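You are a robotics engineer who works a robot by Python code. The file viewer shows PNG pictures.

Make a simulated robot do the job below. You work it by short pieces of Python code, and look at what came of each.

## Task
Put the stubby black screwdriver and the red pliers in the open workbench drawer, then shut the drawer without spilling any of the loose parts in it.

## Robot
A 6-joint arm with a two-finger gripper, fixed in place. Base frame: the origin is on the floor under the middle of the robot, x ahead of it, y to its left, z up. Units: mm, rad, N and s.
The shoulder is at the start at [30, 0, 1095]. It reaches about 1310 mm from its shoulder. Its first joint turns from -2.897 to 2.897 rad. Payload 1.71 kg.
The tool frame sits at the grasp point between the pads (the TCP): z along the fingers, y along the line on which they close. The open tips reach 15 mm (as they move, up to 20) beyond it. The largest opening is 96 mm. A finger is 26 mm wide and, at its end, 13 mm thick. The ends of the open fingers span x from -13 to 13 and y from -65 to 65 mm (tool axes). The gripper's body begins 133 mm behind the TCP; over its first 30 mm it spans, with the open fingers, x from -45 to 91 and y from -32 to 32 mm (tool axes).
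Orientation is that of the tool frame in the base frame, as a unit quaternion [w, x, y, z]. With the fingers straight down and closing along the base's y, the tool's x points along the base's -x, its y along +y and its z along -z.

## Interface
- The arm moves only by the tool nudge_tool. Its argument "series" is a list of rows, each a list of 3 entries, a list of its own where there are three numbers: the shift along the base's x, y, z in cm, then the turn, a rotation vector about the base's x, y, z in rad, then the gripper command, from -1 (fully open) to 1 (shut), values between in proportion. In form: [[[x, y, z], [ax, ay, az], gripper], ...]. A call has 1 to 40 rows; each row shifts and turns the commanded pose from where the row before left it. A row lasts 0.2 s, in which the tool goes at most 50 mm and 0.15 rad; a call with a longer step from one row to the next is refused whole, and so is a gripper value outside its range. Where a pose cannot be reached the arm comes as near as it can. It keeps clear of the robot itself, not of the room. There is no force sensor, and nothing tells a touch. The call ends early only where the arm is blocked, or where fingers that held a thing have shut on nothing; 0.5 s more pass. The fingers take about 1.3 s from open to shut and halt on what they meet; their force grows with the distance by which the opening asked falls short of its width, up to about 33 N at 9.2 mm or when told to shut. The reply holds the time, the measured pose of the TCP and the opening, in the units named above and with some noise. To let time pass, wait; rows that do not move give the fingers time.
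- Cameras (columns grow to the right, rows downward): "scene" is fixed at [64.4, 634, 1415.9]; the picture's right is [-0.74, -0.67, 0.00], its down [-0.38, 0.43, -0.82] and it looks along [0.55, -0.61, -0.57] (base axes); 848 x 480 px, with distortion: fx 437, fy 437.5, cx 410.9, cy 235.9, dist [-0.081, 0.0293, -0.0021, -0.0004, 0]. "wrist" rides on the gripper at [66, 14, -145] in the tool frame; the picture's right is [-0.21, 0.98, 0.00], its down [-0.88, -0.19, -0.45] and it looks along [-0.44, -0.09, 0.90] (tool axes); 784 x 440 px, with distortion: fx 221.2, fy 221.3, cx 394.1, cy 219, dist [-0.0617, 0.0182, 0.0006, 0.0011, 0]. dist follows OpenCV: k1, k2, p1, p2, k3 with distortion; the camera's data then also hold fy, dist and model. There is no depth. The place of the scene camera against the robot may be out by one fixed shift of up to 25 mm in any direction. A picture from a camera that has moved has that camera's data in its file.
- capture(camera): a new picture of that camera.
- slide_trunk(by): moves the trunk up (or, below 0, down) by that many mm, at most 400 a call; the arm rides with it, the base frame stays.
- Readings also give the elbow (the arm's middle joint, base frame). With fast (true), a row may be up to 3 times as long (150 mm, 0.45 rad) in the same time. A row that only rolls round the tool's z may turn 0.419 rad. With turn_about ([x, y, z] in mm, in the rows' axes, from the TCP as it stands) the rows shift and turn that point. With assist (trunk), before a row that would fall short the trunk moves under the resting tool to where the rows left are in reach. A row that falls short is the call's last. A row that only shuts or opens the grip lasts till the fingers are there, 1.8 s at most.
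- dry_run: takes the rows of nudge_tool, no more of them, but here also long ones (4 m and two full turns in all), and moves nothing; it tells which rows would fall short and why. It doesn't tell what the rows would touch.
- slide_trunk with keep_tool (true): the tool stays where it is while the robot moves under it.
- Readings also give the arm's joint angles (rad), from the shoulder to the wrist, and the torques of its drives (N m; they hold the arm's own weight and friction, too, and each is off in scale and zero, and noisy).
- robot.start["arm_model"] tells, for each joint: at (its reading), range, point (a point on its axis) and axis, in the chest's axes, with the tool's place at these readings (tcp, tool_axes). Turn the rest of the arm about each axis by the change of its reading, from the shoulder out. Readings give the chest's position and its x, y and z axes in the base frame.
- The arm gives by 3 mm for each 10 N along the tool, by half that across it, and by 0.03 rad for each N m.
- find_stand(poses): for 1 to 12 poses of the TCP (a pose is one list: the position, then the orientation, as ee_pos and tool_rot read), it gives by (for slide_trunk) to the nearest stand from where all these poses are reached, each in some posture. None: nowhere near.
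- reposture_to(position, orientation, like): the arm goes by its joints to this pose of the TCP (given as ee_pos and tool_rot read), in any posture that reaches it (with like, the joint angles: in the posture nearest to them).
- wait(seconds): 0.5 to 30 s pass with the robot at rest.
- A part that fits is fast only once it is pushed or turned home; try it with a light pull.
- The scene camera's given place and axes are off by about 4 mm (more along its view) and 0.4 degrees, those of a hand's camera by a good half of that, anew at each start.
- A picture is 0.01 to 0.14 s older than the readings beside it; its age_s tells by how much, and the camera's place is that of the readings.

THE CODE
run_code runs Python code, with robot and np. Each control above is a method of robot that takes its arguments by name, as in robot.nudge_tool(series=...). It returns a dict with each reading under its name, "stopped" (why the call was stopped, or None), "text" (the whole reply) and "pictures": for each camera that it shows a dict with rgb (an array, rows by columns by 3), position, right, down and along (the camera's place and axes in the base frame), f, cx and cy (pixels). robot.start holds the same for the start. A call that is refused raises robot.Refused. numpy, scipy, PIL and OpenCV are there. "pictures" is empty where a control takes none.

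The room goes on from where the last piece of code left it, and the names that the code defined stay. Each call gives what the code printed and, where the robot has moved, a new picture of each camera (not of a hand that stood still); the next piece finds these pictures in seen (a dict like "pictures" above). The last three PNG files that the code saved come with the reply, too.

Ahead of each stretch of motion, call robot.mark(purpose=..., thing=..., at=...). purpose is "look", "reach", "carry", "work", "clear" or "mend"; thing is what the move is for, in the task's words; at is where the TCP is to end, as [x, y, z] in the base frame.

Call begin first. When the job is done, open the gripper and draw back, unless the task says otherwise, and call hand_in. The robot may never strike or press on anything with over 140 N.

Request:
begin()

```text
The code runs in /workdir/runs/start0.
clock: 0.0
ee_pos: [497.6, 209.4, 1088.1]
tool_rot: [-0.001, 0.0, 1.0, 0.0]
grip_width: 95.9
joint angles: [-0.436, 0.009, 0.0, 2.135, -0.005, 1.557, 0.438]
joint torques: [0.6, -16.72, -0.11, -14.41, -0.1, -0.06, 0.05]
elbow: [33.3, 3.8, 1595.4]
trunk travel left (down, up): [-262.0, 128.0]
chest position: [16.5, 0.1, 1095.1]
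chest axes: [[0.9999, -0.0004, -0.0156], [0.0004, 1.0, 0.0], [0.0156, 0.0, 0.9999]]
at 0 s; pictures: scene, wrist
```

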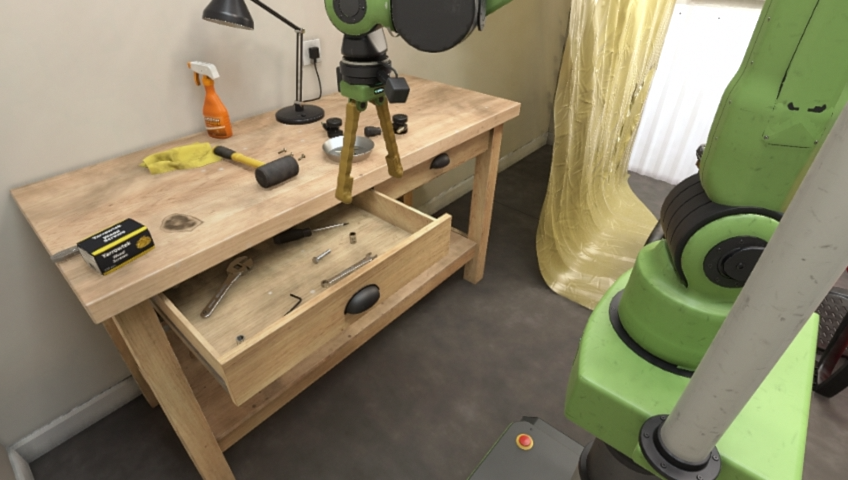

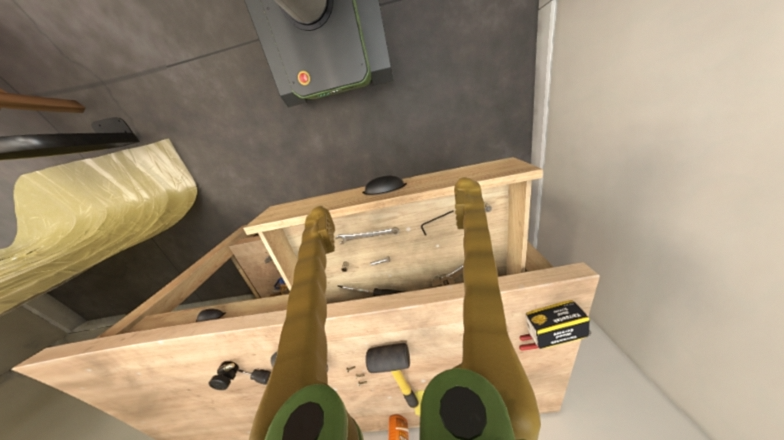

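```python
from PIL import Image
import cv2
print({k:(v if k!='pictures' else None) for k,v in robot.start.items()})
P=robot.start['pictures']
for c in P:
    print(c,{k:v for k,v in P[c].items() if k!='rgb'})
def crop(p,box,s,name):
    im=Image.fromarray(p['rgb'] if isinstance(p,dict) else p).crop(box)
    im=im.resize((im.width*s,im.height*s),Image.LANCZOS); im.save(name)
crop(P['scene'],(0,100,300,350),4,'a.png')
crop(P['scene'],(250,60,530,260),4,'b.png')
crop(P['wrist'],(180,240,620,440),3,'c.png')
```

```text
{'stopped': None, 'text': 'clock: 0.0\nee_pos: [497.6, 209.4, 1088.1]\ntool_rot: [-0.001, 0.0, 1.0, 0.0]\ngrip_width: 95.9\njoint angles: [-0.436, 0.009, 0.0, 2.135, -0.005, 1.557, 0.438]\njoint torques: [0.6, -16.72, -0.11, -14.41, -0.1, -0.06, 0.05]\nelbow: [33.3, 3.8, 1595.4]\ntrunk travel left (down, up): [-262.0, 128.0]\nchest position: [16.5, 0.1, 1095.1]\nchest axes: [[0.9999, -0.0004, -0.0156], [0.0004, 1.0, 0.0], [0.0156, 0.0, 0.9999]]', 'clock': 0.0, 'ee_pos': [497.6, 209.4, 1088.1], 'tool_rot': [-0.001, 0.0, 1.0, 0.0], 'grip_width': 95.9, 'joint angles': [-0.436, 0.009, 0.0, 2.135, -0.005, 1.557, 0.438], 'joint torques': [0.6, -16.72, -0.11, -14.41, -0.1, -0.06, 0.05], 'elbow': [33.3, 3.8, 1595.4], 'trunk travel left (down, up)': [-262.0, 128.0], 'chest position': [16.5, 0.1, 1095.1], 'chest axes': [[0.9999, -0.0004, -0.0156], [0.0004, 1.0, 0.0], [0.0156, 0.0, 0.9999]], 'pictures': None, 'arm_model': {'at': [-0.43703, 0.00942, 0.0, 2.13436, -0.00559, 1.55736, 0.43738], 'range': [[-2.86234, 2.86234], [-0.90757, 1.46608], [0.0, 0.0], [0.48869, 2.9147], [-2.86234, 2.86234], [-2.00713, 2.00713], [-3.00197, 3.00197]], 'point': [[15.7, 0.0, -177.4], [12.9, 0.0, 0.6], [11.8, 0.5, 150.4], [9.4, 1.9, 499.8], [366.1, 166.8, 259.2], [456.7, 209.1, 260.6], [458.7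, 209.2, 195.6]], 'axis': [[0.0156, 0.0, -0.9999], [0.0, 0.0, 0.0], [0.0, 0.0, 0.0], [0.0, 0.0, 0.0], [0.9059, 0.4233, 0.0142], [-0.4231, 0.906, -0.0121], [0.0301, 0.0007, -0.9996]], 'slides': [False, False, False, False, False, False, False], 'tcp': [464.3, 209.3, 8.7], 'tool_axes': [[-0.9996, 0.0003, -0.0301], [0.0003, 1.0, 0.0007], [0.0301, 0.0007, -0.9996]]}}
scene {'position': array([  64.4,  634. , 1415.9]), 'right': array([-0.7432, -0.669 ,  0.    ]), 'down': array([-0.3836,  0.4261, -0.8193]), 'along': array([ 0.5482, -0.609 , -0.5733]), 'f': 437.0, 'cx': 410.9, 'cy': 235.9, 'fy': 437.5, 'dist': array([-0.081 ,  0.0293, -0.0021, -0.0004,  0.    ]), 'model': 'radial', 'age_s': 0.08}
wrist {'position': array([ 431.5,  221.5, 1233.6]), 'right': array([2.072e-01, 9.783e-01, 8.000e-04]), 'down': array([ 0.8771, -0.1861,  0.4428]), 'along': array([ 0.4333, -0.091 , -0.8966]), 'f': 221.2, 'cx': 394.1, 'cy': 219.0, 'fy': 221.3, 'dist': array([-0.0617,  0.0182,  0.0006,  0.0011,  0.    ]), 'model': 'radial', 'age_s': 0.028}
at 0 s; pictures: a.png, b.png, c.png
```

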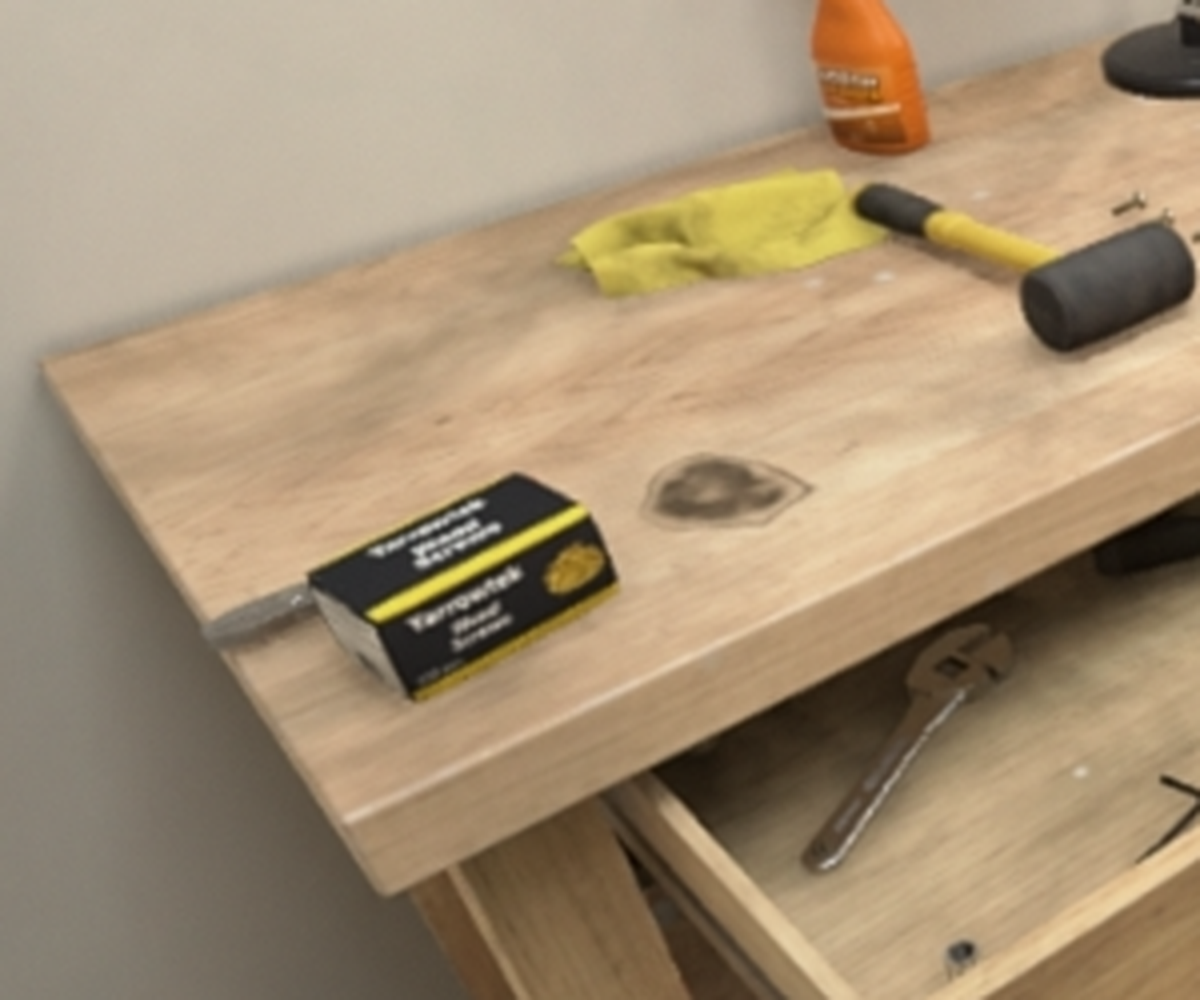

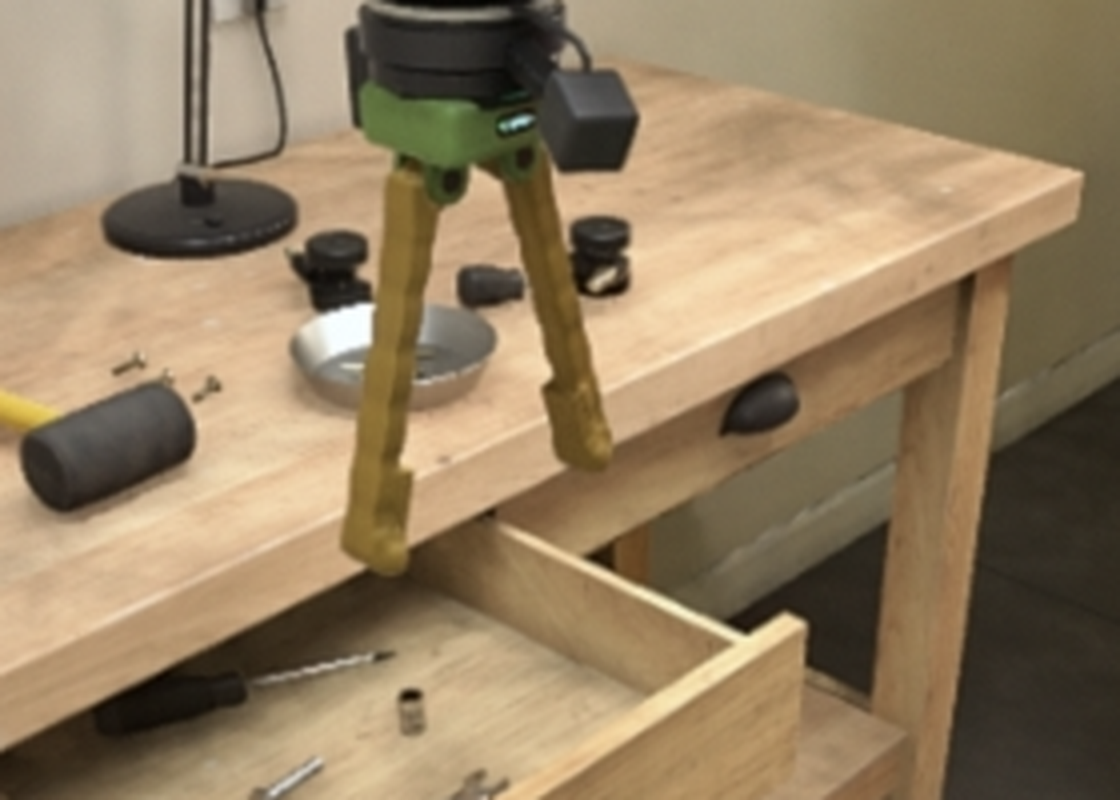

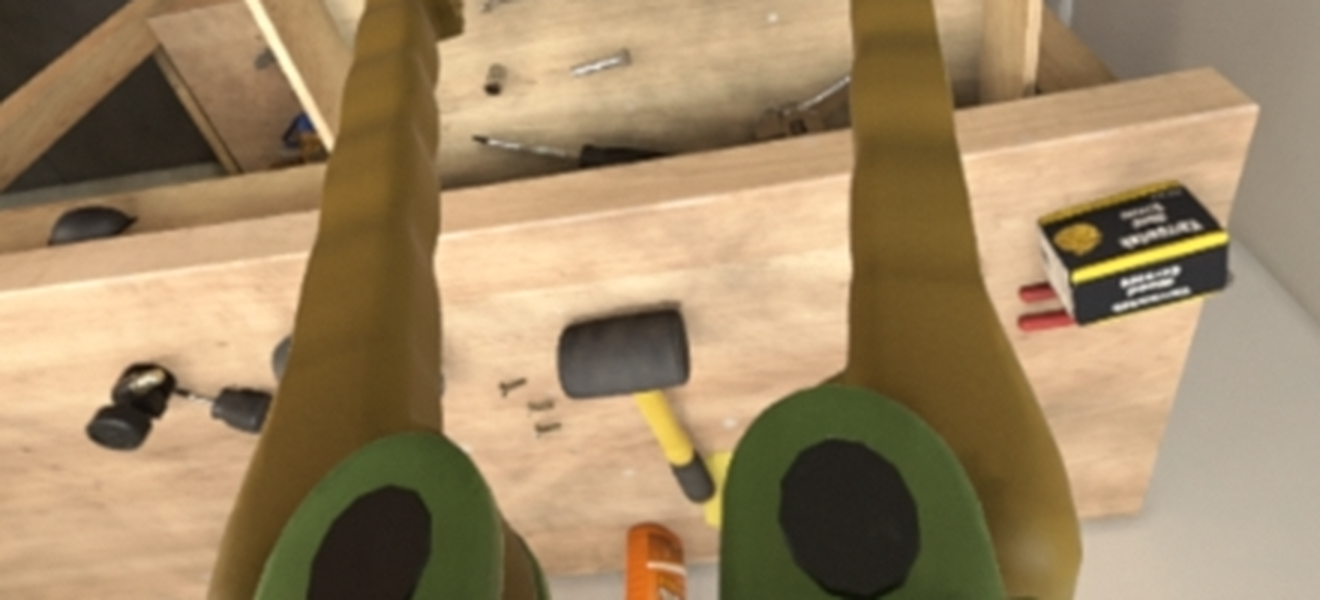

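```python
np.set_printoptions(precision=1,suppress=True)
def K(p): return np.array([[p['f'],0,p['cx']],[0,p.get('fy',p['f']),p['cy']],[0,0,1.]])
def Rm(p): return np.array([p['right'],p['down'],p['along']])
def ray(p,u,v):
    x=cv2.undistortPointsIter(np.array([[[u,v]]],float),K(p),np.array(p['dist']),None,None,(cv2.TERM_CRITERIA_COUNT|cv2.TERM_CRITERIA_EPS,100,1e-9))[0,0]
    d=Rm(p).T@np.array([x[0],x[1],1]); return np.array(p['position'],float),d/np.linalg.norm(d)
def onz(p,u,v,z):
    o,d=ray(p,u,v); return o+d*(z-o[2])/d[2]
def proj(p,X):
    X=np.atleast_2d(np.array(X,float)); c=(X-p['position'])@Rm(p).T
    return cv2.projectPoints(c,np.zeros(3),np.zeros(3),K(p),np.array(p['dist']))[0][:,0]
def tri(*obs):
    A=np.zeros((3,3));b=np.zeros(3);rs=[]
    for p,u,v in obs:
        o,d=ray(p,u,v);M=np.eye(3)-np.outer(d,d);A+=M;b+=M@o;rs.append((o,M))
    X=np.linalg.solve(A,b); return X,np.array([np.linalg.norm(M@(X-o)) for o,M in rs])
S0,W0=P['scene'],P['wrist']
print('bench near-left corner',tri((S0,86,305.5),(W0,599,275)))
print('bench near-right corner',tri((S0,520.5,103),(W0,12,368)))
print('drawer front top L',tri((S0,223,368),(W0,542,169)))
print('drawer front top R',tri((S0,451,216),(W0,244,228)))
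print('socket',tri((S0,352.7,237.5),(W0,344.7,266.5)))
print('sd tip in drawer',tri((S0,349,223.5),(W0,337.5,286.5)))
print('mallet',tri((S0,277,171),(W0,388,358)))
print('stubby',tri((S0,372,131.5),(W0,261,376.5)))
print('box corner',tri((S0,147,227),(W0,537.5,333.5)))
print(proj(S0,[[497.6,209.4+56,1073],[497.6,209.4-56,1073]]))
crop(S0,(130,170,470,420),4,'a.png')
crop(W0,(230,140,610,360),4,'b.png')
crop(S0,(310,100,420,170),10,'c.png')
```

```text
bench near-left corner (array([860.1, 615.8, 865.7]), array([14.2, 14.2]))
bench near-right corner (array([ 727.2, -628.8,  967.4]), array([1.4, 1.4]))
drawer front top L (array([600.8, 495.6, 811.6]), array([13.6, 13.6]))
drawer front top R (array([571.3, -88.3, 868.3]), array([13.4, 13.4]))
socket (array([808.2,  13.2, 734.6]), array([19.7, 19.7]))
sd tip in drawer (array([896.8, -46.6, 710.3]), array([18.1, 18.1]))
mallet (array([1048.1,   77.8,  868.8]), array([14.4, 14.4]))
stubby (array([1133.3, -375.9,  831. ]), array([19.5, 19.5]))
box corner (array([955. , 454. , 915.3]), array([11.3, 11.3]))
[[360.9 207.8]
 [410.6 181.7]]
at 0 s; pictures: a.png, b.png, c.png
```

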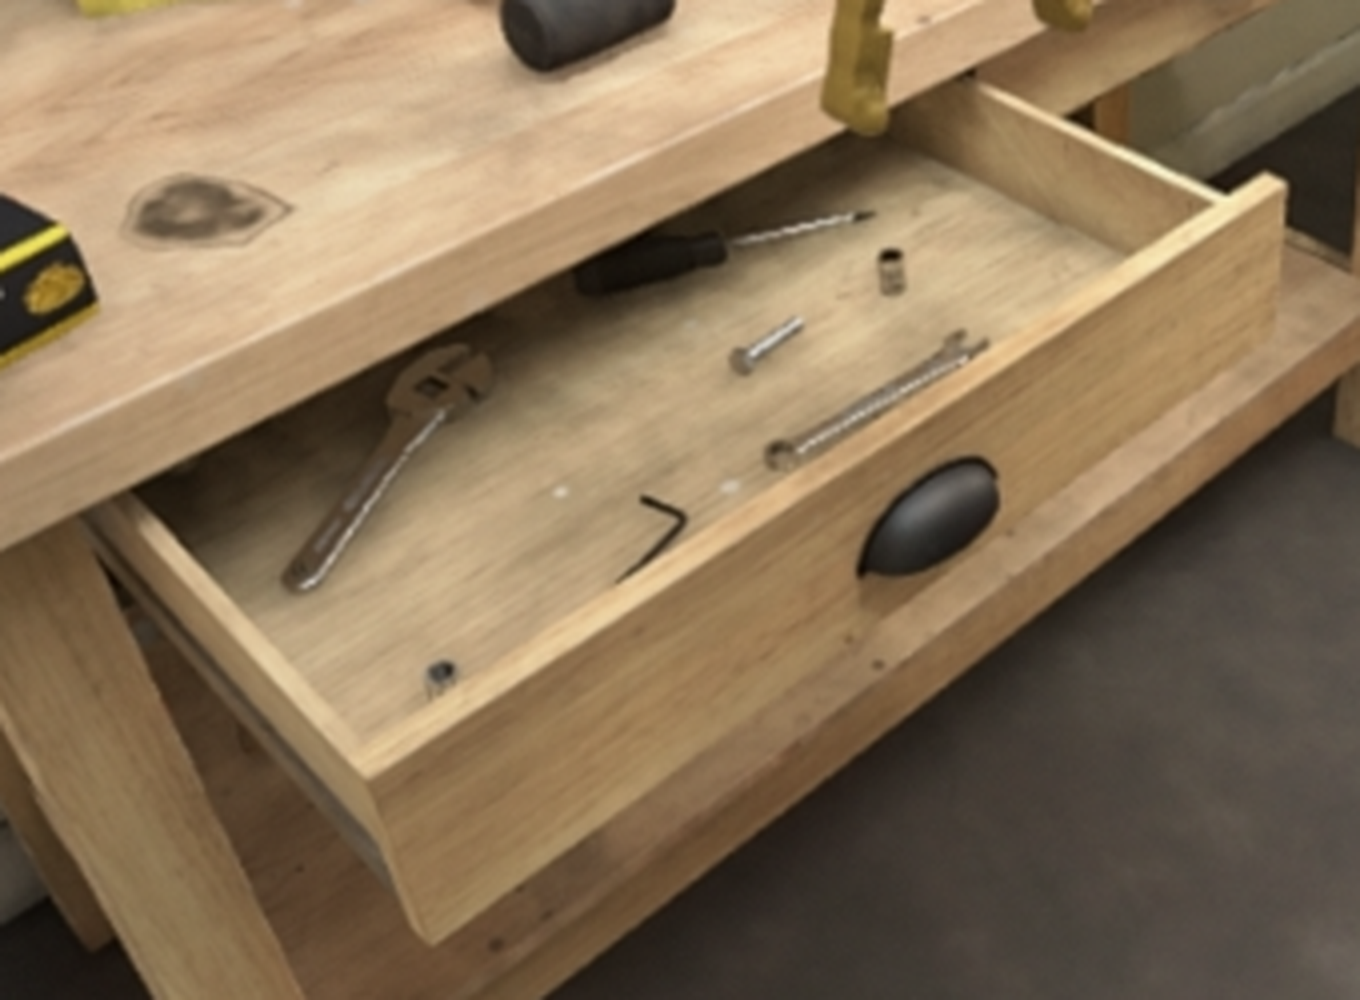

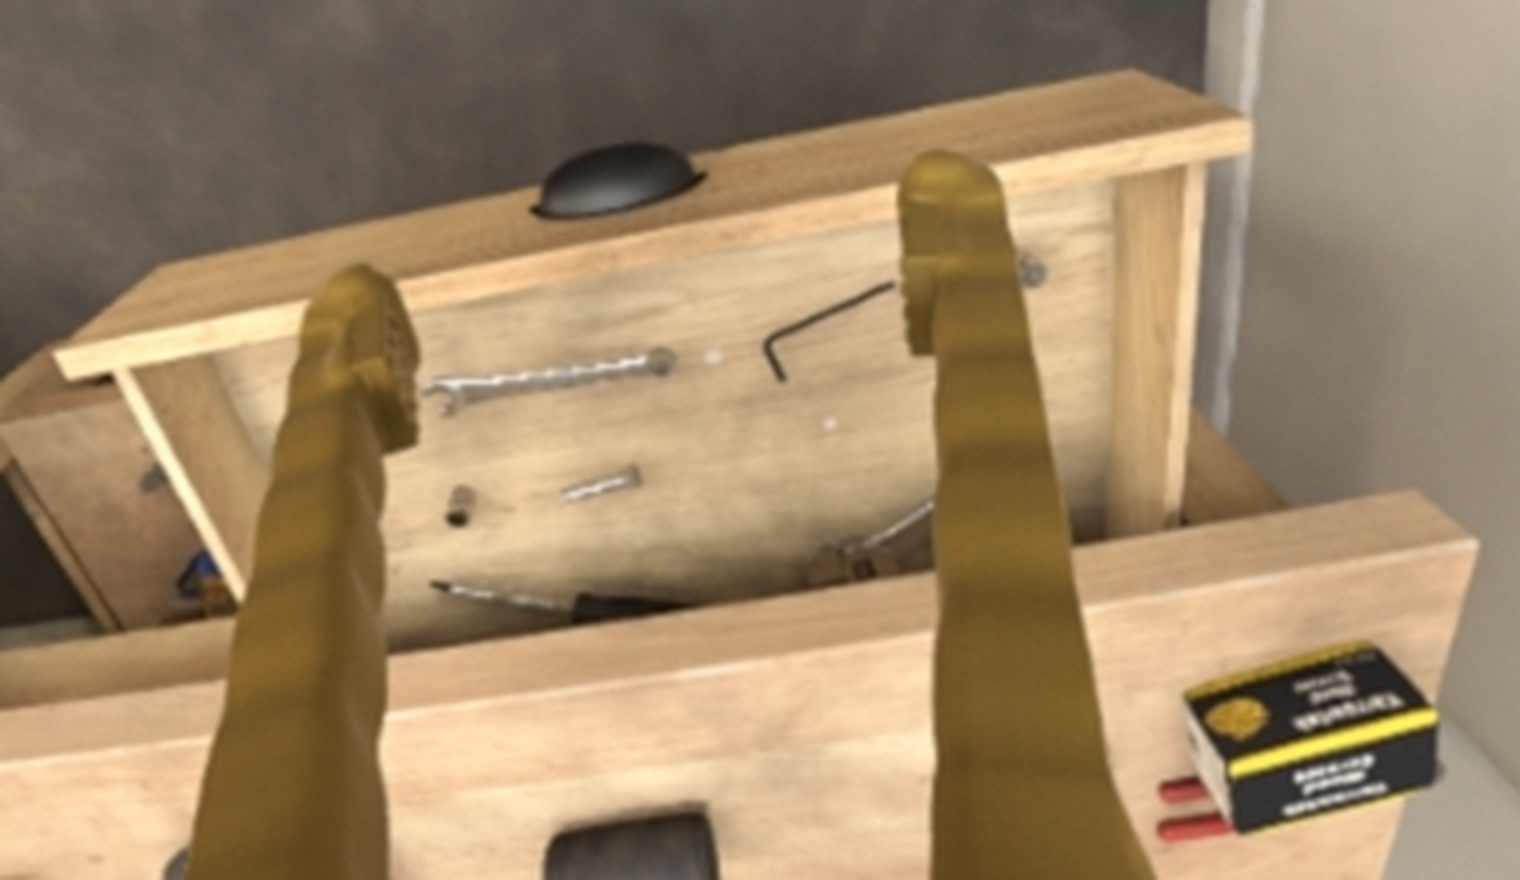

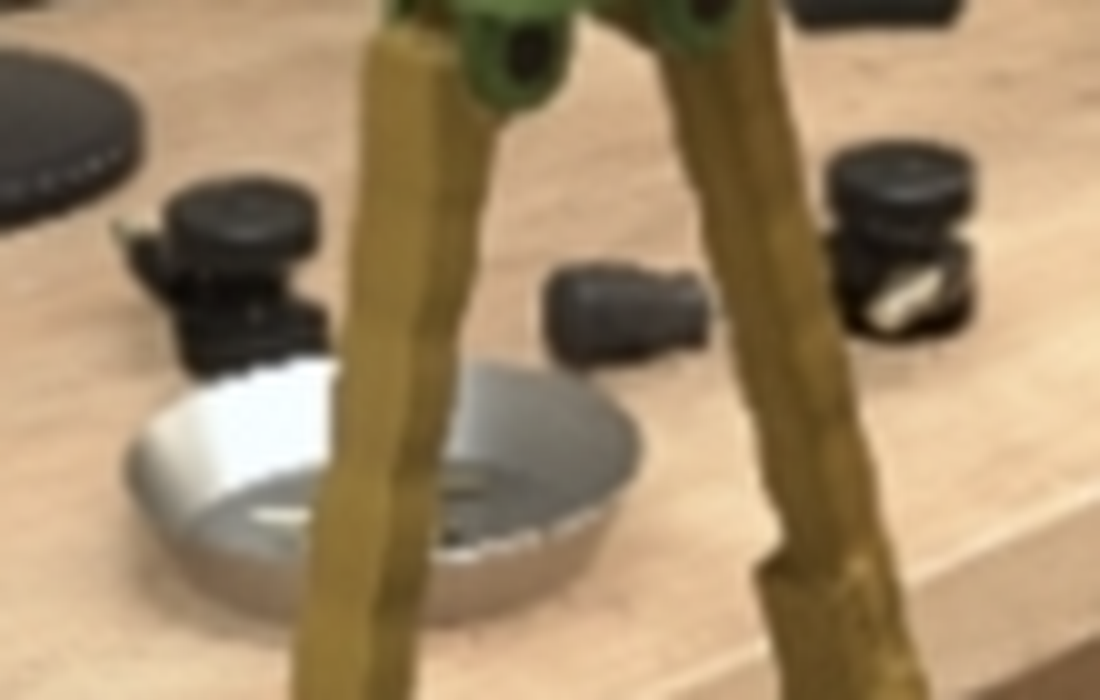

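```python
from scipy.optimize import least_squares
from scipy.spatial.transform import Rotation as Rot
def sa(x,y): return (130+x/4-.5+.125,170+y/4-.5+.125)
def wb(x,y): return (230+x/4-.5+.125,140+y/4-.5+.125)
M={'benchL':((345/4-.4,100+820/4-.4),wb(1476,541)),
'benchLbot':((385/4-.4,100+895/4-.4),wb(1414,490)),
'benchR':((250+1082/4-.4,60+172/4-.4),(12,368)),
'dfTL':(sa(368,778),wb(1250,118)),
'dfBL':(sa(432,945),wb(1133,69)),
'dfTR':(sa(1286,184),wb(53,352)),
'socktop':(sa(890,256),wb(457,518)),
'sdtip':(sa(875,214),wb(430,584)),
'spot1':(sa(561,491),wb(829,423)),
'spot2':(sa(730,486),wb(713,356)),
'ring':(sa(782,455),wb(660,361)),
'allen':(sa(642,498),wb(783,380)),
'bolt':(sa(741,360),wb(633,476)),
'stubby':((372,131),(260.5,376.3)),
'mallet':((277,171),(388,358)),
}
def adj(p,x):
    q=dict(p);R=Rot.from_rotvec(x[3:6]).as_matrix()
    q['position']=p['position']+x[:3]
    for k in('right','down','along'):q[k]=R@p[k]
    return q
def res(x):
    s=adj(S0,x[:6]);w=adj(W0,x[6:12]);r=[]
    for k,(a,b) in M.items():
        X,_=tri((s,*a),(w,*b)); wt=0.3 if k in('benchR','mallet') else 1
        r+=list((proj(s,X)[0]-a)/.5*wt)+list((proj(w,X)[0]-b)/.5*wt)
    r+=list((proj(s,[[497.6,209.4+56,1075],[497.6,209.4-56,1075]])-[[344.5,201],[396,175.5]]).ravel()/1.5)
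    r+=list(x[:3]/14)+list(x[3:6]/.005)+list(x[6:9]/2)+list(x[9:12]/.004)
    return np.array(r)
o=least_squares(res,np.zeros(12),x_scale=[1,1,1,.001,.001,.001]*2,loss='soft_l1');print(o.x[:3],o.x[3:6]*1000,o.x[6:9],o.x[9:]*1000,o.cost)
sx=o.x[:6]
S=adj(S0,sx);W=adj(W0,o.x[6:])
for k,(a,b) in M.items(): print(k,*tri((S,*a),(W,*b)))
```

```text
[-16.4  -7.5  -4.6] [-5.4  9.4 -7.9] [1.3 1.1 0.2] [ 4.4 -4.9  3.1] 5.818873590649748
benchL [838.2 601.6 872.2] [0.2 0.2]
benchLbot [839.2 602.8 825.2] [0.1 0.1]
benchR [ 828.4 -898.   876.9] [0.1 0.1]
dfTL [589.7 486.  817.6] [0.2 0.2]
dfBL [589.5 486.9 698.2] [0.3 0.3]
dfTR [ 589.  -148.2  815.6] [0.1 0.1]
socktop [802.5   2.9 737.1] [0.3 0.3]
sdtip [880.5 -50.3 710.4] [0. 0.]
spot1 [795.7 273.7 710.2] [0.2 0.2]
spot2 [725.2 203.1 710.5] [0.2 0.2]
ring [718.8 167.9 715.9] [0.3 0.3]
allen [751.7 246.7 713.9] [0.1 0.1]
bolt [803.9 130.6 721.2] [0.5 0.5]
stubby [1059.  -327.8  862.5] [0.4 0.4]
mallet [972.3  96.1 902.4] [0.9 0.9]
at 0 s; pictures: none, as the robot has not moved
```

```python
zt=873
print('pl handle ends',onz(W,*wb(1158,792),zt+7),onz(W,*wb(1158,831),zt+7), onz(W,*wb(1205,786),zt+7), onz(W,*wb(1230,824),zt+7))
print('pl tip',onz(S,205/4-.4,100+633/4-.4,zt+6),onz(W,*wb(1446,772),zt+6), onz(S,300/4-.4,100+600/4-.4,zt+6))
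print('box bottom',onz(S,412/4-.4,100+700/4-.4,zt),onz(S,620/4-.4,100+592/4-.4,zt),onz(W,*wb(1372,642),zt),onz(W,*wb(1184,692),zt))
def s1(x,y): return (x/4-.4,100+y/4-.4)
print('box top',tri((S,*s1(378,622)),(W,*wb(1437,710))),tri((S,*s1(588,510)),(W,*wb(1228,765))),tri((S,*s1(518,472)),(W,*wb(1238,834))),tri((S,*s1(306,576)),(W,*wb(1435,783))))
def sc(x,y): return (310+x/10-.45,100+y/10-.45)
def wc(x,y): return (180+x/3-.33,240+y/3-.33)
print('stubby',onz(S,*sc(548,315),zt+16),onz(S,*sc(710,312),zt+16),onz(W,*wc(214,405),zt+16),onz(W,*wc(175,391),zt+10),onz(W,*wc(265,412),zt+16))
print('bowl',[onz(S,*sc(*p),zt+30) for p in[(125,470),(642,445),(390,358),(400,560)]])
print('thing1',onz(S,*sc(250,370),zt),'thing2',onz(S,*sc(905,315),zt),onz(W,*wc(148,382),zt),tri((S,*sc(900,165)),(W,*wc(117,430))))
print('lamp base',onz(S,300,116,zt+10))
def ortho(p,z,x0,x1,y0,y1,s=1):
    xs=np.arange(x1,x0,-1/s);ys=np.arange(y1,y0,-1/s)
    Y,X=np.meshgrid(ys,xs);pts=np.c_[X.ravel(),Y.ravel(),np.full(X.size,z)]
    c=(pts-p['position'])@Rm(p).T;x=c[:,0]/c[:,2];y=c[:,1]/c[:,2];k1,k2,p1,p2,k3=p['dist'];r2=x*x+y*y;g=1+k1*r2+k2*r2*r2
    u=(x*g+2*p1*x*y+p2*(r2+2*x*x))*p['f']+p['cx'];v=(y*g+p1*(r2+2*y*y)+2*p2*x*y)*p['fy']+p['cy']
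    u[c[:,2]<=0]=-9
    im=cv2.remap(np.ascontiguousarray(p['rgb']),u.reshape(X.shape).astype('f4'),v.reshape(X.shape).astype('f4'),cv2.INTER_CUBIC)
    st=100 if s<2 else (50 if s<3 else 20)
    ov=im.copy()
    for gx in range(int(np.ceil(x0/st))*st,int(x1),st):
        r=int((x1-gx)*s);cv2.line(ov,(0,r),(im.shape[1],r),(0,255,255),1);cv2.putText(im,str(gx),(0,r-2),0,.45,(0,0,255),1);cv2.putText(ov,str(gx),(0,r-2),0,.45,(0,0,255),1)
    for gy in range(int(np.ceil(y0/st))*st,int(y1),st):
        r=int((y1-gy)*s);cv2.line(ov,(r,0),(r,im.shape[0]),(0,255,255),1);cv2.putText(im,str(gy),(r+2,12),0,.45,(0,0,255),1);cv2.putText(ov,str(gy),(r+2,12),0,.45,(0,0,255),1)
    return cv2.addWeighted(im,.7,ov,.3,0)
def save(a,n): Image.fromarray(a).save(n)
save(ortho(S,zt,780,1450,-950,700,.9),'a.png')
save(ortho(W,711,560,960,-200,540,2),'b.png')
save(ortho(S,711,560,1060,-200,540,2),'c.png')
```

```text
pl handle ends [1003.7  432.1  880. ] [1046.   434.8  880. ] [1005.2  462.   880. ] [1050.7  482.4  880. ]
pl tip [1031.7  607.5  879. ] [1032.2  619.   879. ] [1026.7  564.8  879. ]
box bottom [905.1 551.1 873. ] [918.  443.5 873. ] [904.6 554.9 873. ] [920.8 445.9 873. ]
box top (array([895.9, 549.9, 925.7]), array([0.9, 0.9])) (array([917.7, 443.1, 924.5]), array([0., 0.])) (array([981.5, 454.4, 925.5]), array([0.4, 0.4])) (array([961.1, 562.1, 925.8]), array([0.4, 0.4]))
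stubby [1027.1 -264.9  889. ] [ 991.2 -301.4  889. ] [1002.5 -312.2  889. ] [ 983.9 -347.2  883. ] [1022.1 -268.5  889. ]
bowl [array([1004.6,  -78.6,  903. ]), array([ 908.2, -190.7,  903. ]), array([1010.9, -185.1,  903. ]), array([901. , -90.9, 903. ])]
thing1 [1093.1 -196.5  873. ] thing2 [ 971.6 -371.2  873. ] [ 980.9 -382.   873. ] (array([ 905.4, -298.5,  959.1]), array([0.7, 0.7]))
lamp base [1305.  -220.4  883. ]
at 0 s; pictures: a.png, b.png, c.png
```

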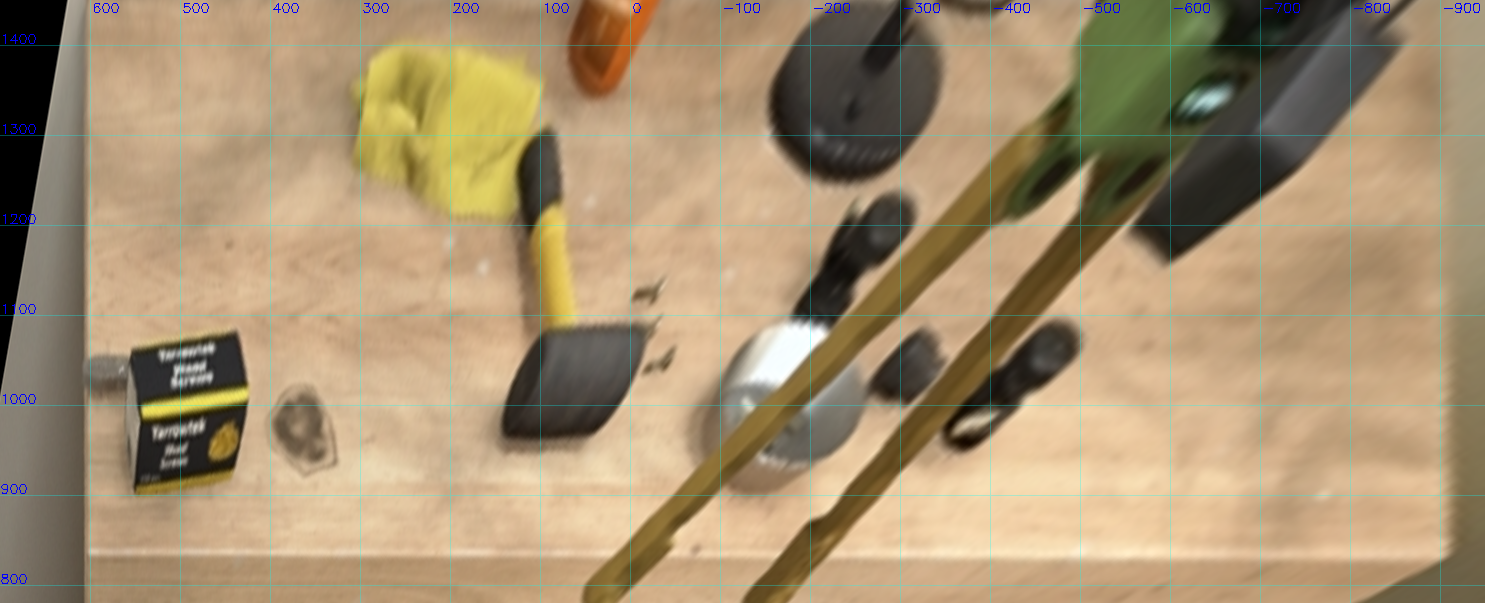

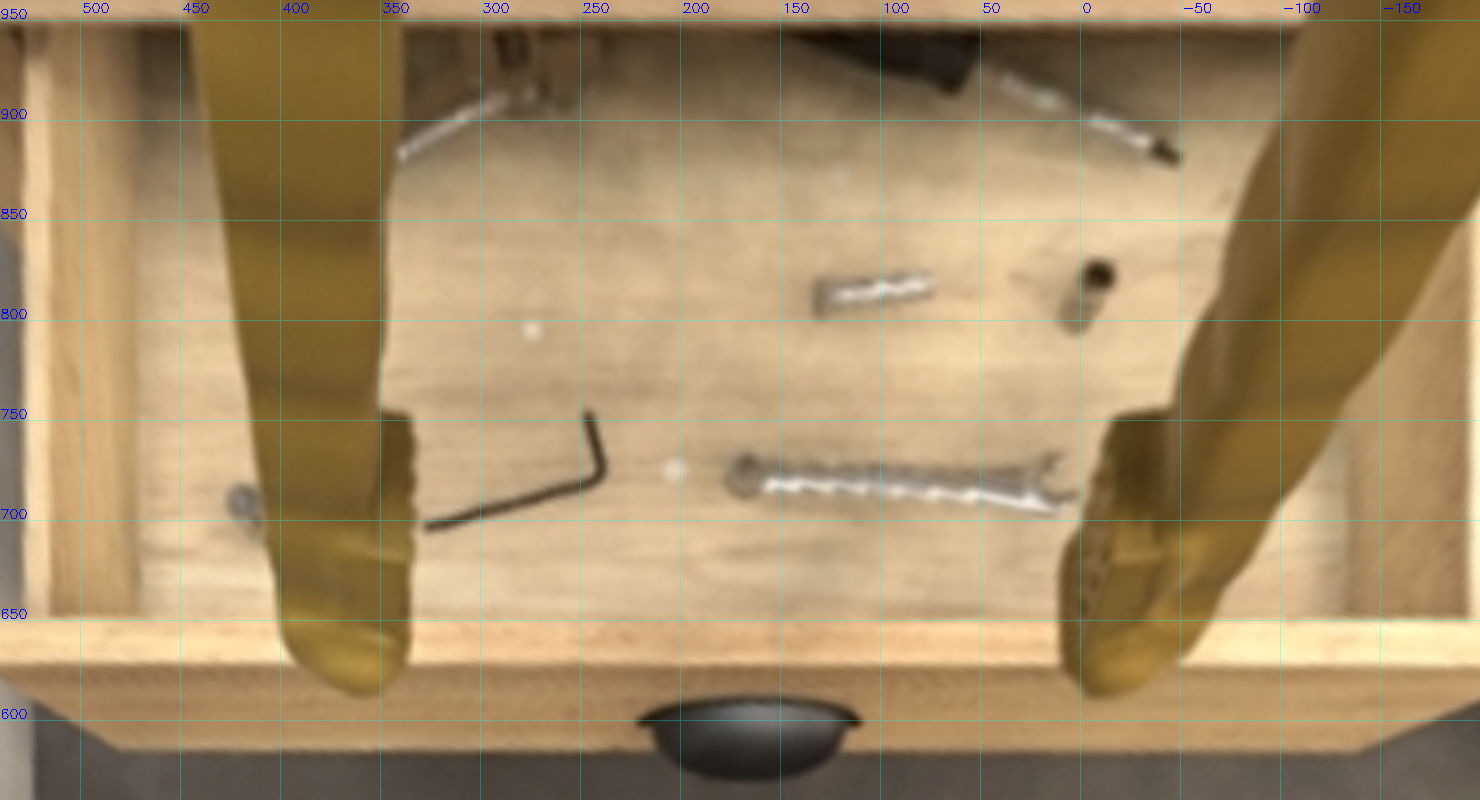

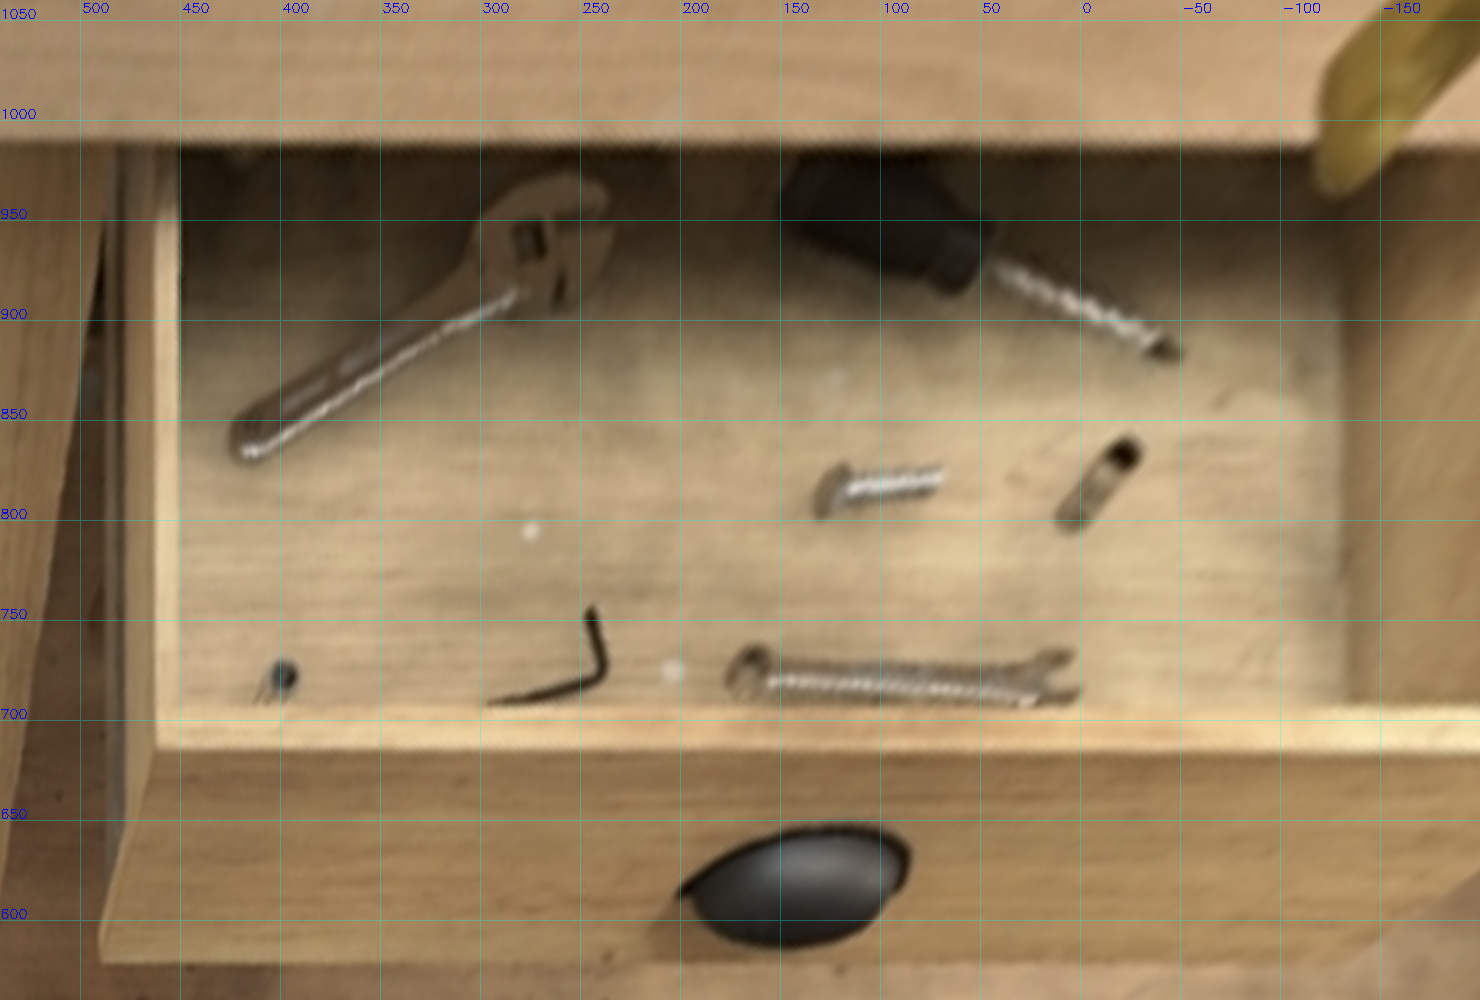

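```python
R0=np.diag([-1.,1,-1])
def Rz(a): return Rot.from_euler('z',a,degrees=True).as_matrix()
def Rx(a): return Rot.from_euler('x',a,degrees=True).as_matrix()
def Ry(a): return Rot.from_euler('y',a,degrees=True).as_matrix()
def quat(R): q=Rot.from_matrix(R).as_quat(); return [float(q[3]),*map(float,q[:3])]
def mat(q): return Rot.from_quat([*q[1:],q[0]]).as_matrix()
cur_p=np.array(robot.start['ee_pos']);cur_R=mat(robot.start['tool_rot'])
def dry(*poses):
    p,R=cur_p,cur_R;rows=[]
    for q,Q in poses:
        rows.append([((np.array(q)-p)/10).tolist(),Rot.from_matrix(Q@R.T).as_rotvec().tolist(),-1]);p,R=np.array(q,float),Q
    return robot.dry_run(series=rows)
r=dry(([950,-250,1010],Rz(63)@R0),([1012,-288,893],Rz(63)@R0));print(r)
for lean,tilt in[(0,0),(30,0),(45,0),(30,10),(45,10),(0,20),(30,15),(20,15)]:
    R=Ry(-tilt)@Rx(lean)@Rz(-90)@R0
    print(lean,tilt,R[:,2]*100,robot.find_stand(poses=[[1028,530,890]+quat(R)])['text'])
```

```text
{'stopped': None, 'text': 'every row is in reach', 'every row is in reach': '', 'pictures': {}}
0 0 [   0.    0. -100.] by: None
30 0 [  0.   50.  -86.6] by: None
45 0 [  0.   70.7 -70.7] by: None
30 10 [ 15.   50.  -85.3] by: None
45 10 [ 12.3  70.7 -69.6] by: None
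0 20 [ 34.2   0.  -94. ] by: None
30 15 [ 22.4  50.  -83.7] by: None
20 15 [ 24.3  34.2 -90.8] by: None
at 0 s; pictures: scene, wrist
```

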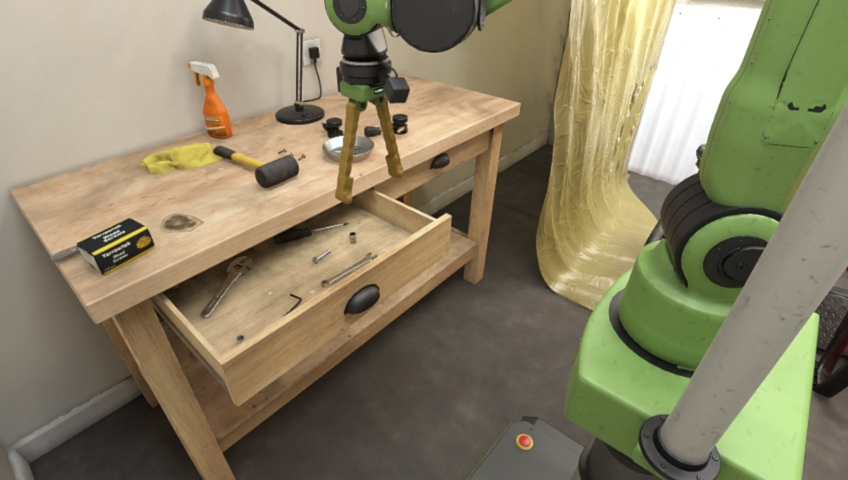

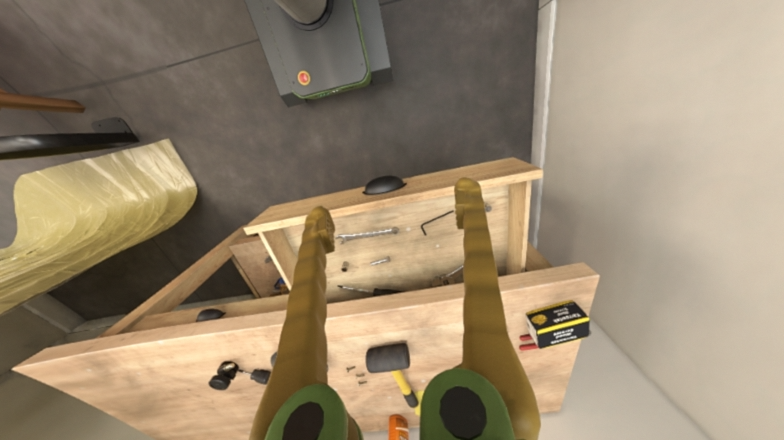

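```python
def okp(p,R,pre=None):
    pre=[750,330,1000] if pre is None else pre
    return 'every row' in dry((pre,R),(p,R))['text']
print(dry(([800,400,1000],Rx(45)@Rz(-90)@R0),([1028,530,890],Rx(45)@Rz(-90)@R0))['text'])
for lean,tilt in[(0,0),(30,0),(45,0),(55,0),(30,10),(45,10),(55,10),(30,20),(45,20),(20,30)]:
    R=Ry(-tilt)@Rx(lean)@Rz(-90)@R0
    lo,hi=850,1150
    for i in range(7):
        m=(lo+hi)/2
        if okp([m,530,890],R): lo=m
        else: hi=m
    w=np.array([lo,530,890])-R[:,2]*252
    print(lean,tilt,lo,np.linalg.norm(w-[29.4,0,1096]))
```

```text
would fall short: row 2 (row 2: joint 2 at its end (1 is at the shoulder); short by 5.0 mm and 0.0 rad; the last pose is in reach with the trunk moved by -50.0 mm; with assist the robot looks for a place from which the rows are in reach)
0 0 950.78125 1063.9358100240645
30 0 1011.71875 1062.2221542968528
45 0 1023.4375 1054.8239348658085
55 0 1025.78125 1049.405880178578
30 10 1046.875 1059.6552561795825
45 10 1053.90625 1054.4523451660452
55 10 1049.21875 1047.9592426783017
30 20 1082.03125 1058.1493103602245
45 20 1082.03125 1052.9472946052847
20 30 1107.8125 1057.6344119602636
at 0 s; pictures: scene, wrist
```

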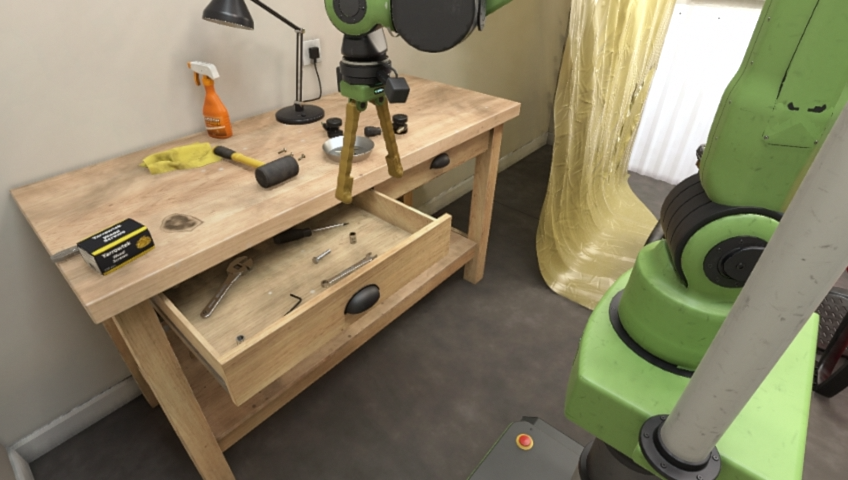

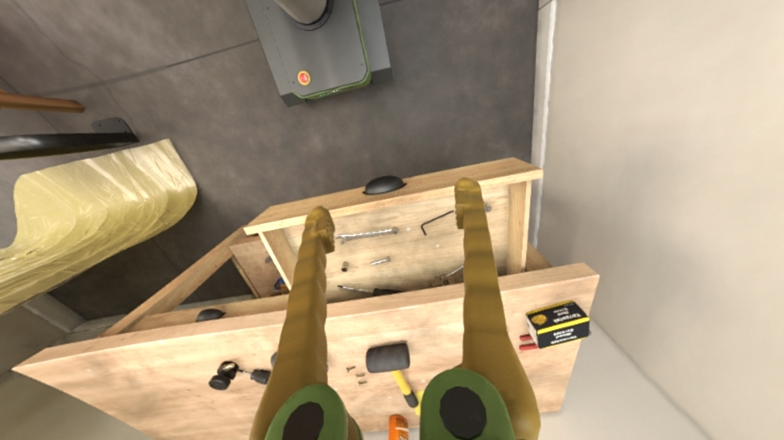

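```python
from scipy.spatial.transform import Slerp
from scipy.ndimage import gaussian_filter1d
cur_g=-1.
def G(w): return float(np.clip(1-2*w/96,-1,1))
def plan(wps,v=42,w=0.13,smooth=0.8,ramp=2.5):
    # wps: (pos,R,g[,v]); one flowing path, eased in and out
    ps=[cur_p];Rs=[cur_R];gs=[cur_g];T=[0]
    for wp in wps:
        p=np.array(wp[0],float);R=wp[1] if wp[1] is not None else Rs[-1];g=wp[2] if wp[2] is not None else gs[-1];vv=wp[3] if len(wp)>3 else v
        T.append(T[-1]+max(np.linalg.norm(p-ps[-1])/vv,Rot.from_matrix(R@Rs[-1].T).magnitude()/w,1e-2));ps.append(p);Rs.append(R);gs.append(g)
    T=np.array(T);ps=np.array(ps);N=1000;tt=np.linspace(0,T[-1],N)
    Pp=np.array([np.interp(tt,T,ps[:,i]) for i in range(3)]).T
    sg=min(smooth/T[-1]*N,N/5)
    if sg>0:
        ext=np.r_[2*Pp[0]-Pp[:0:-1],Pp,2*Pp[-1]-Pp[-2::-1]];Pp=gaussian_filter1d(ext,sg,axis=0)[N-1:2*N-1]
    rp=min(ramp,T[-1]);n=int(np.ceil(T[-1]+rp))
    x=np.linspace(0,n,n*50+1);vel=np.minimum(1,np.minimum(x,n-x)/rp);s=np.r_[0,np.cumsum((vel[1:]+vel[:-1])/2)];s=np.clip((s/s[-1]*T[-1])[::50],0,T[-1])
    sl=Slerp(T,Rot.from_matrix(Rs))
    return [(np.array([np.interp(t,tt,Pp[:,i]) for i in range(3)]),sl(t).as_matrix(),float(np.interp(t,T,gs))) for t in s[1:]]
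def rows_of(path):
    p,R=cur_p,cur_R;rows=[]
    for q,Q,g in path:
        rows.append([((q-p)/10).tolist(),Rot.from_matrix(Q@R.T).as_rotvec().tolist(),g]);p,R=q,Q
    return rows
def run(path,check=True,**kw):
    global cur_p,cur_R,cur_g,last
    rows=rows_of(path)
    if check:
        t=robot.dry_run(series=rows)['text']
        if 'every row' not in t: print('NOT RUN',t);return None
    last=robot.nudge_tool(series=rows,**kw)
    cur_p,cur_R,cur_g=path[-1]
    print(len(rows),'rows;',last['text']);print('stopped',last['stopped'],'err',np.array(last['ee_pos'])-cur_p,Rot.from_matrix(mat(last['tool_rot'])@cur_R.T).as_rotvec()*1000)
    return last
robot.mark(purpose='reach',thing='stubby black screwdriver',at=[1012,-288,893])
run(plan([([930,-215,1035],Rz(58)@R0,G(70)),([1008,-286,985],Rz(63)@R0,G(68))]));
```

```text
20 rows; clock: 5.2
ee_pos: [1007.8, -284.5, 985.5]
tool_rot: [-0.002, -0.524, 0.852, 0.0]
grip_width: 69.0
joint angles: [0.288, 1.101, 0.0, 1.719, 0.005, 1.559, -1.391]
joint torques: [0.28, -53.58, 0.1, -16.27, -0.11, -0.11, 0.08]
elbow: [459.0, -127.1, 1319.8]
joints allow a turn about the tool's z of: [4.363, -1.571]
trunk travel left (down, up): [-262.0, 128.0]
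chest position: [16.8, 0.0, 1095.1]
chest axes: [[0.9999, -0.0002, -0.0159], [0.0002, 1.0, 0.0], [0.0159, 0.0, 0.9999]]
stopped None err [-0.2  1.5  0.5] [-2.1  3.4  3.2]
at 5 s; pictures: scene, wrist
```

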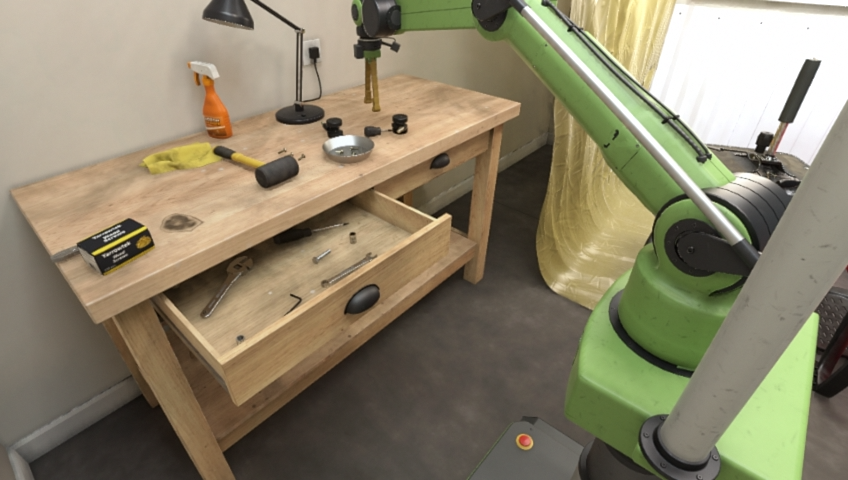

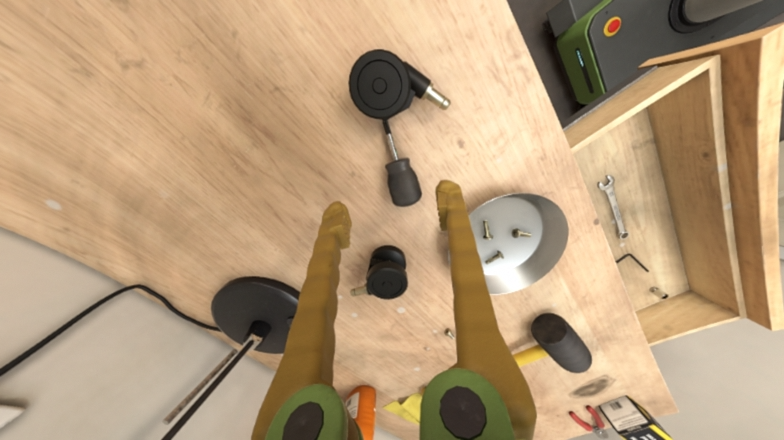

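```python
S1,W1=seen['scene'],seen['wrist']
crop(W1,(330,40,580,310),4,'a.png')
crop(S1,(310,85,420,170),10,'b.png')
crop(W1,(540,160,720,440),4,'c.png')
```

```text
at 5 s; pictures: a.png, b.png, c.png
```

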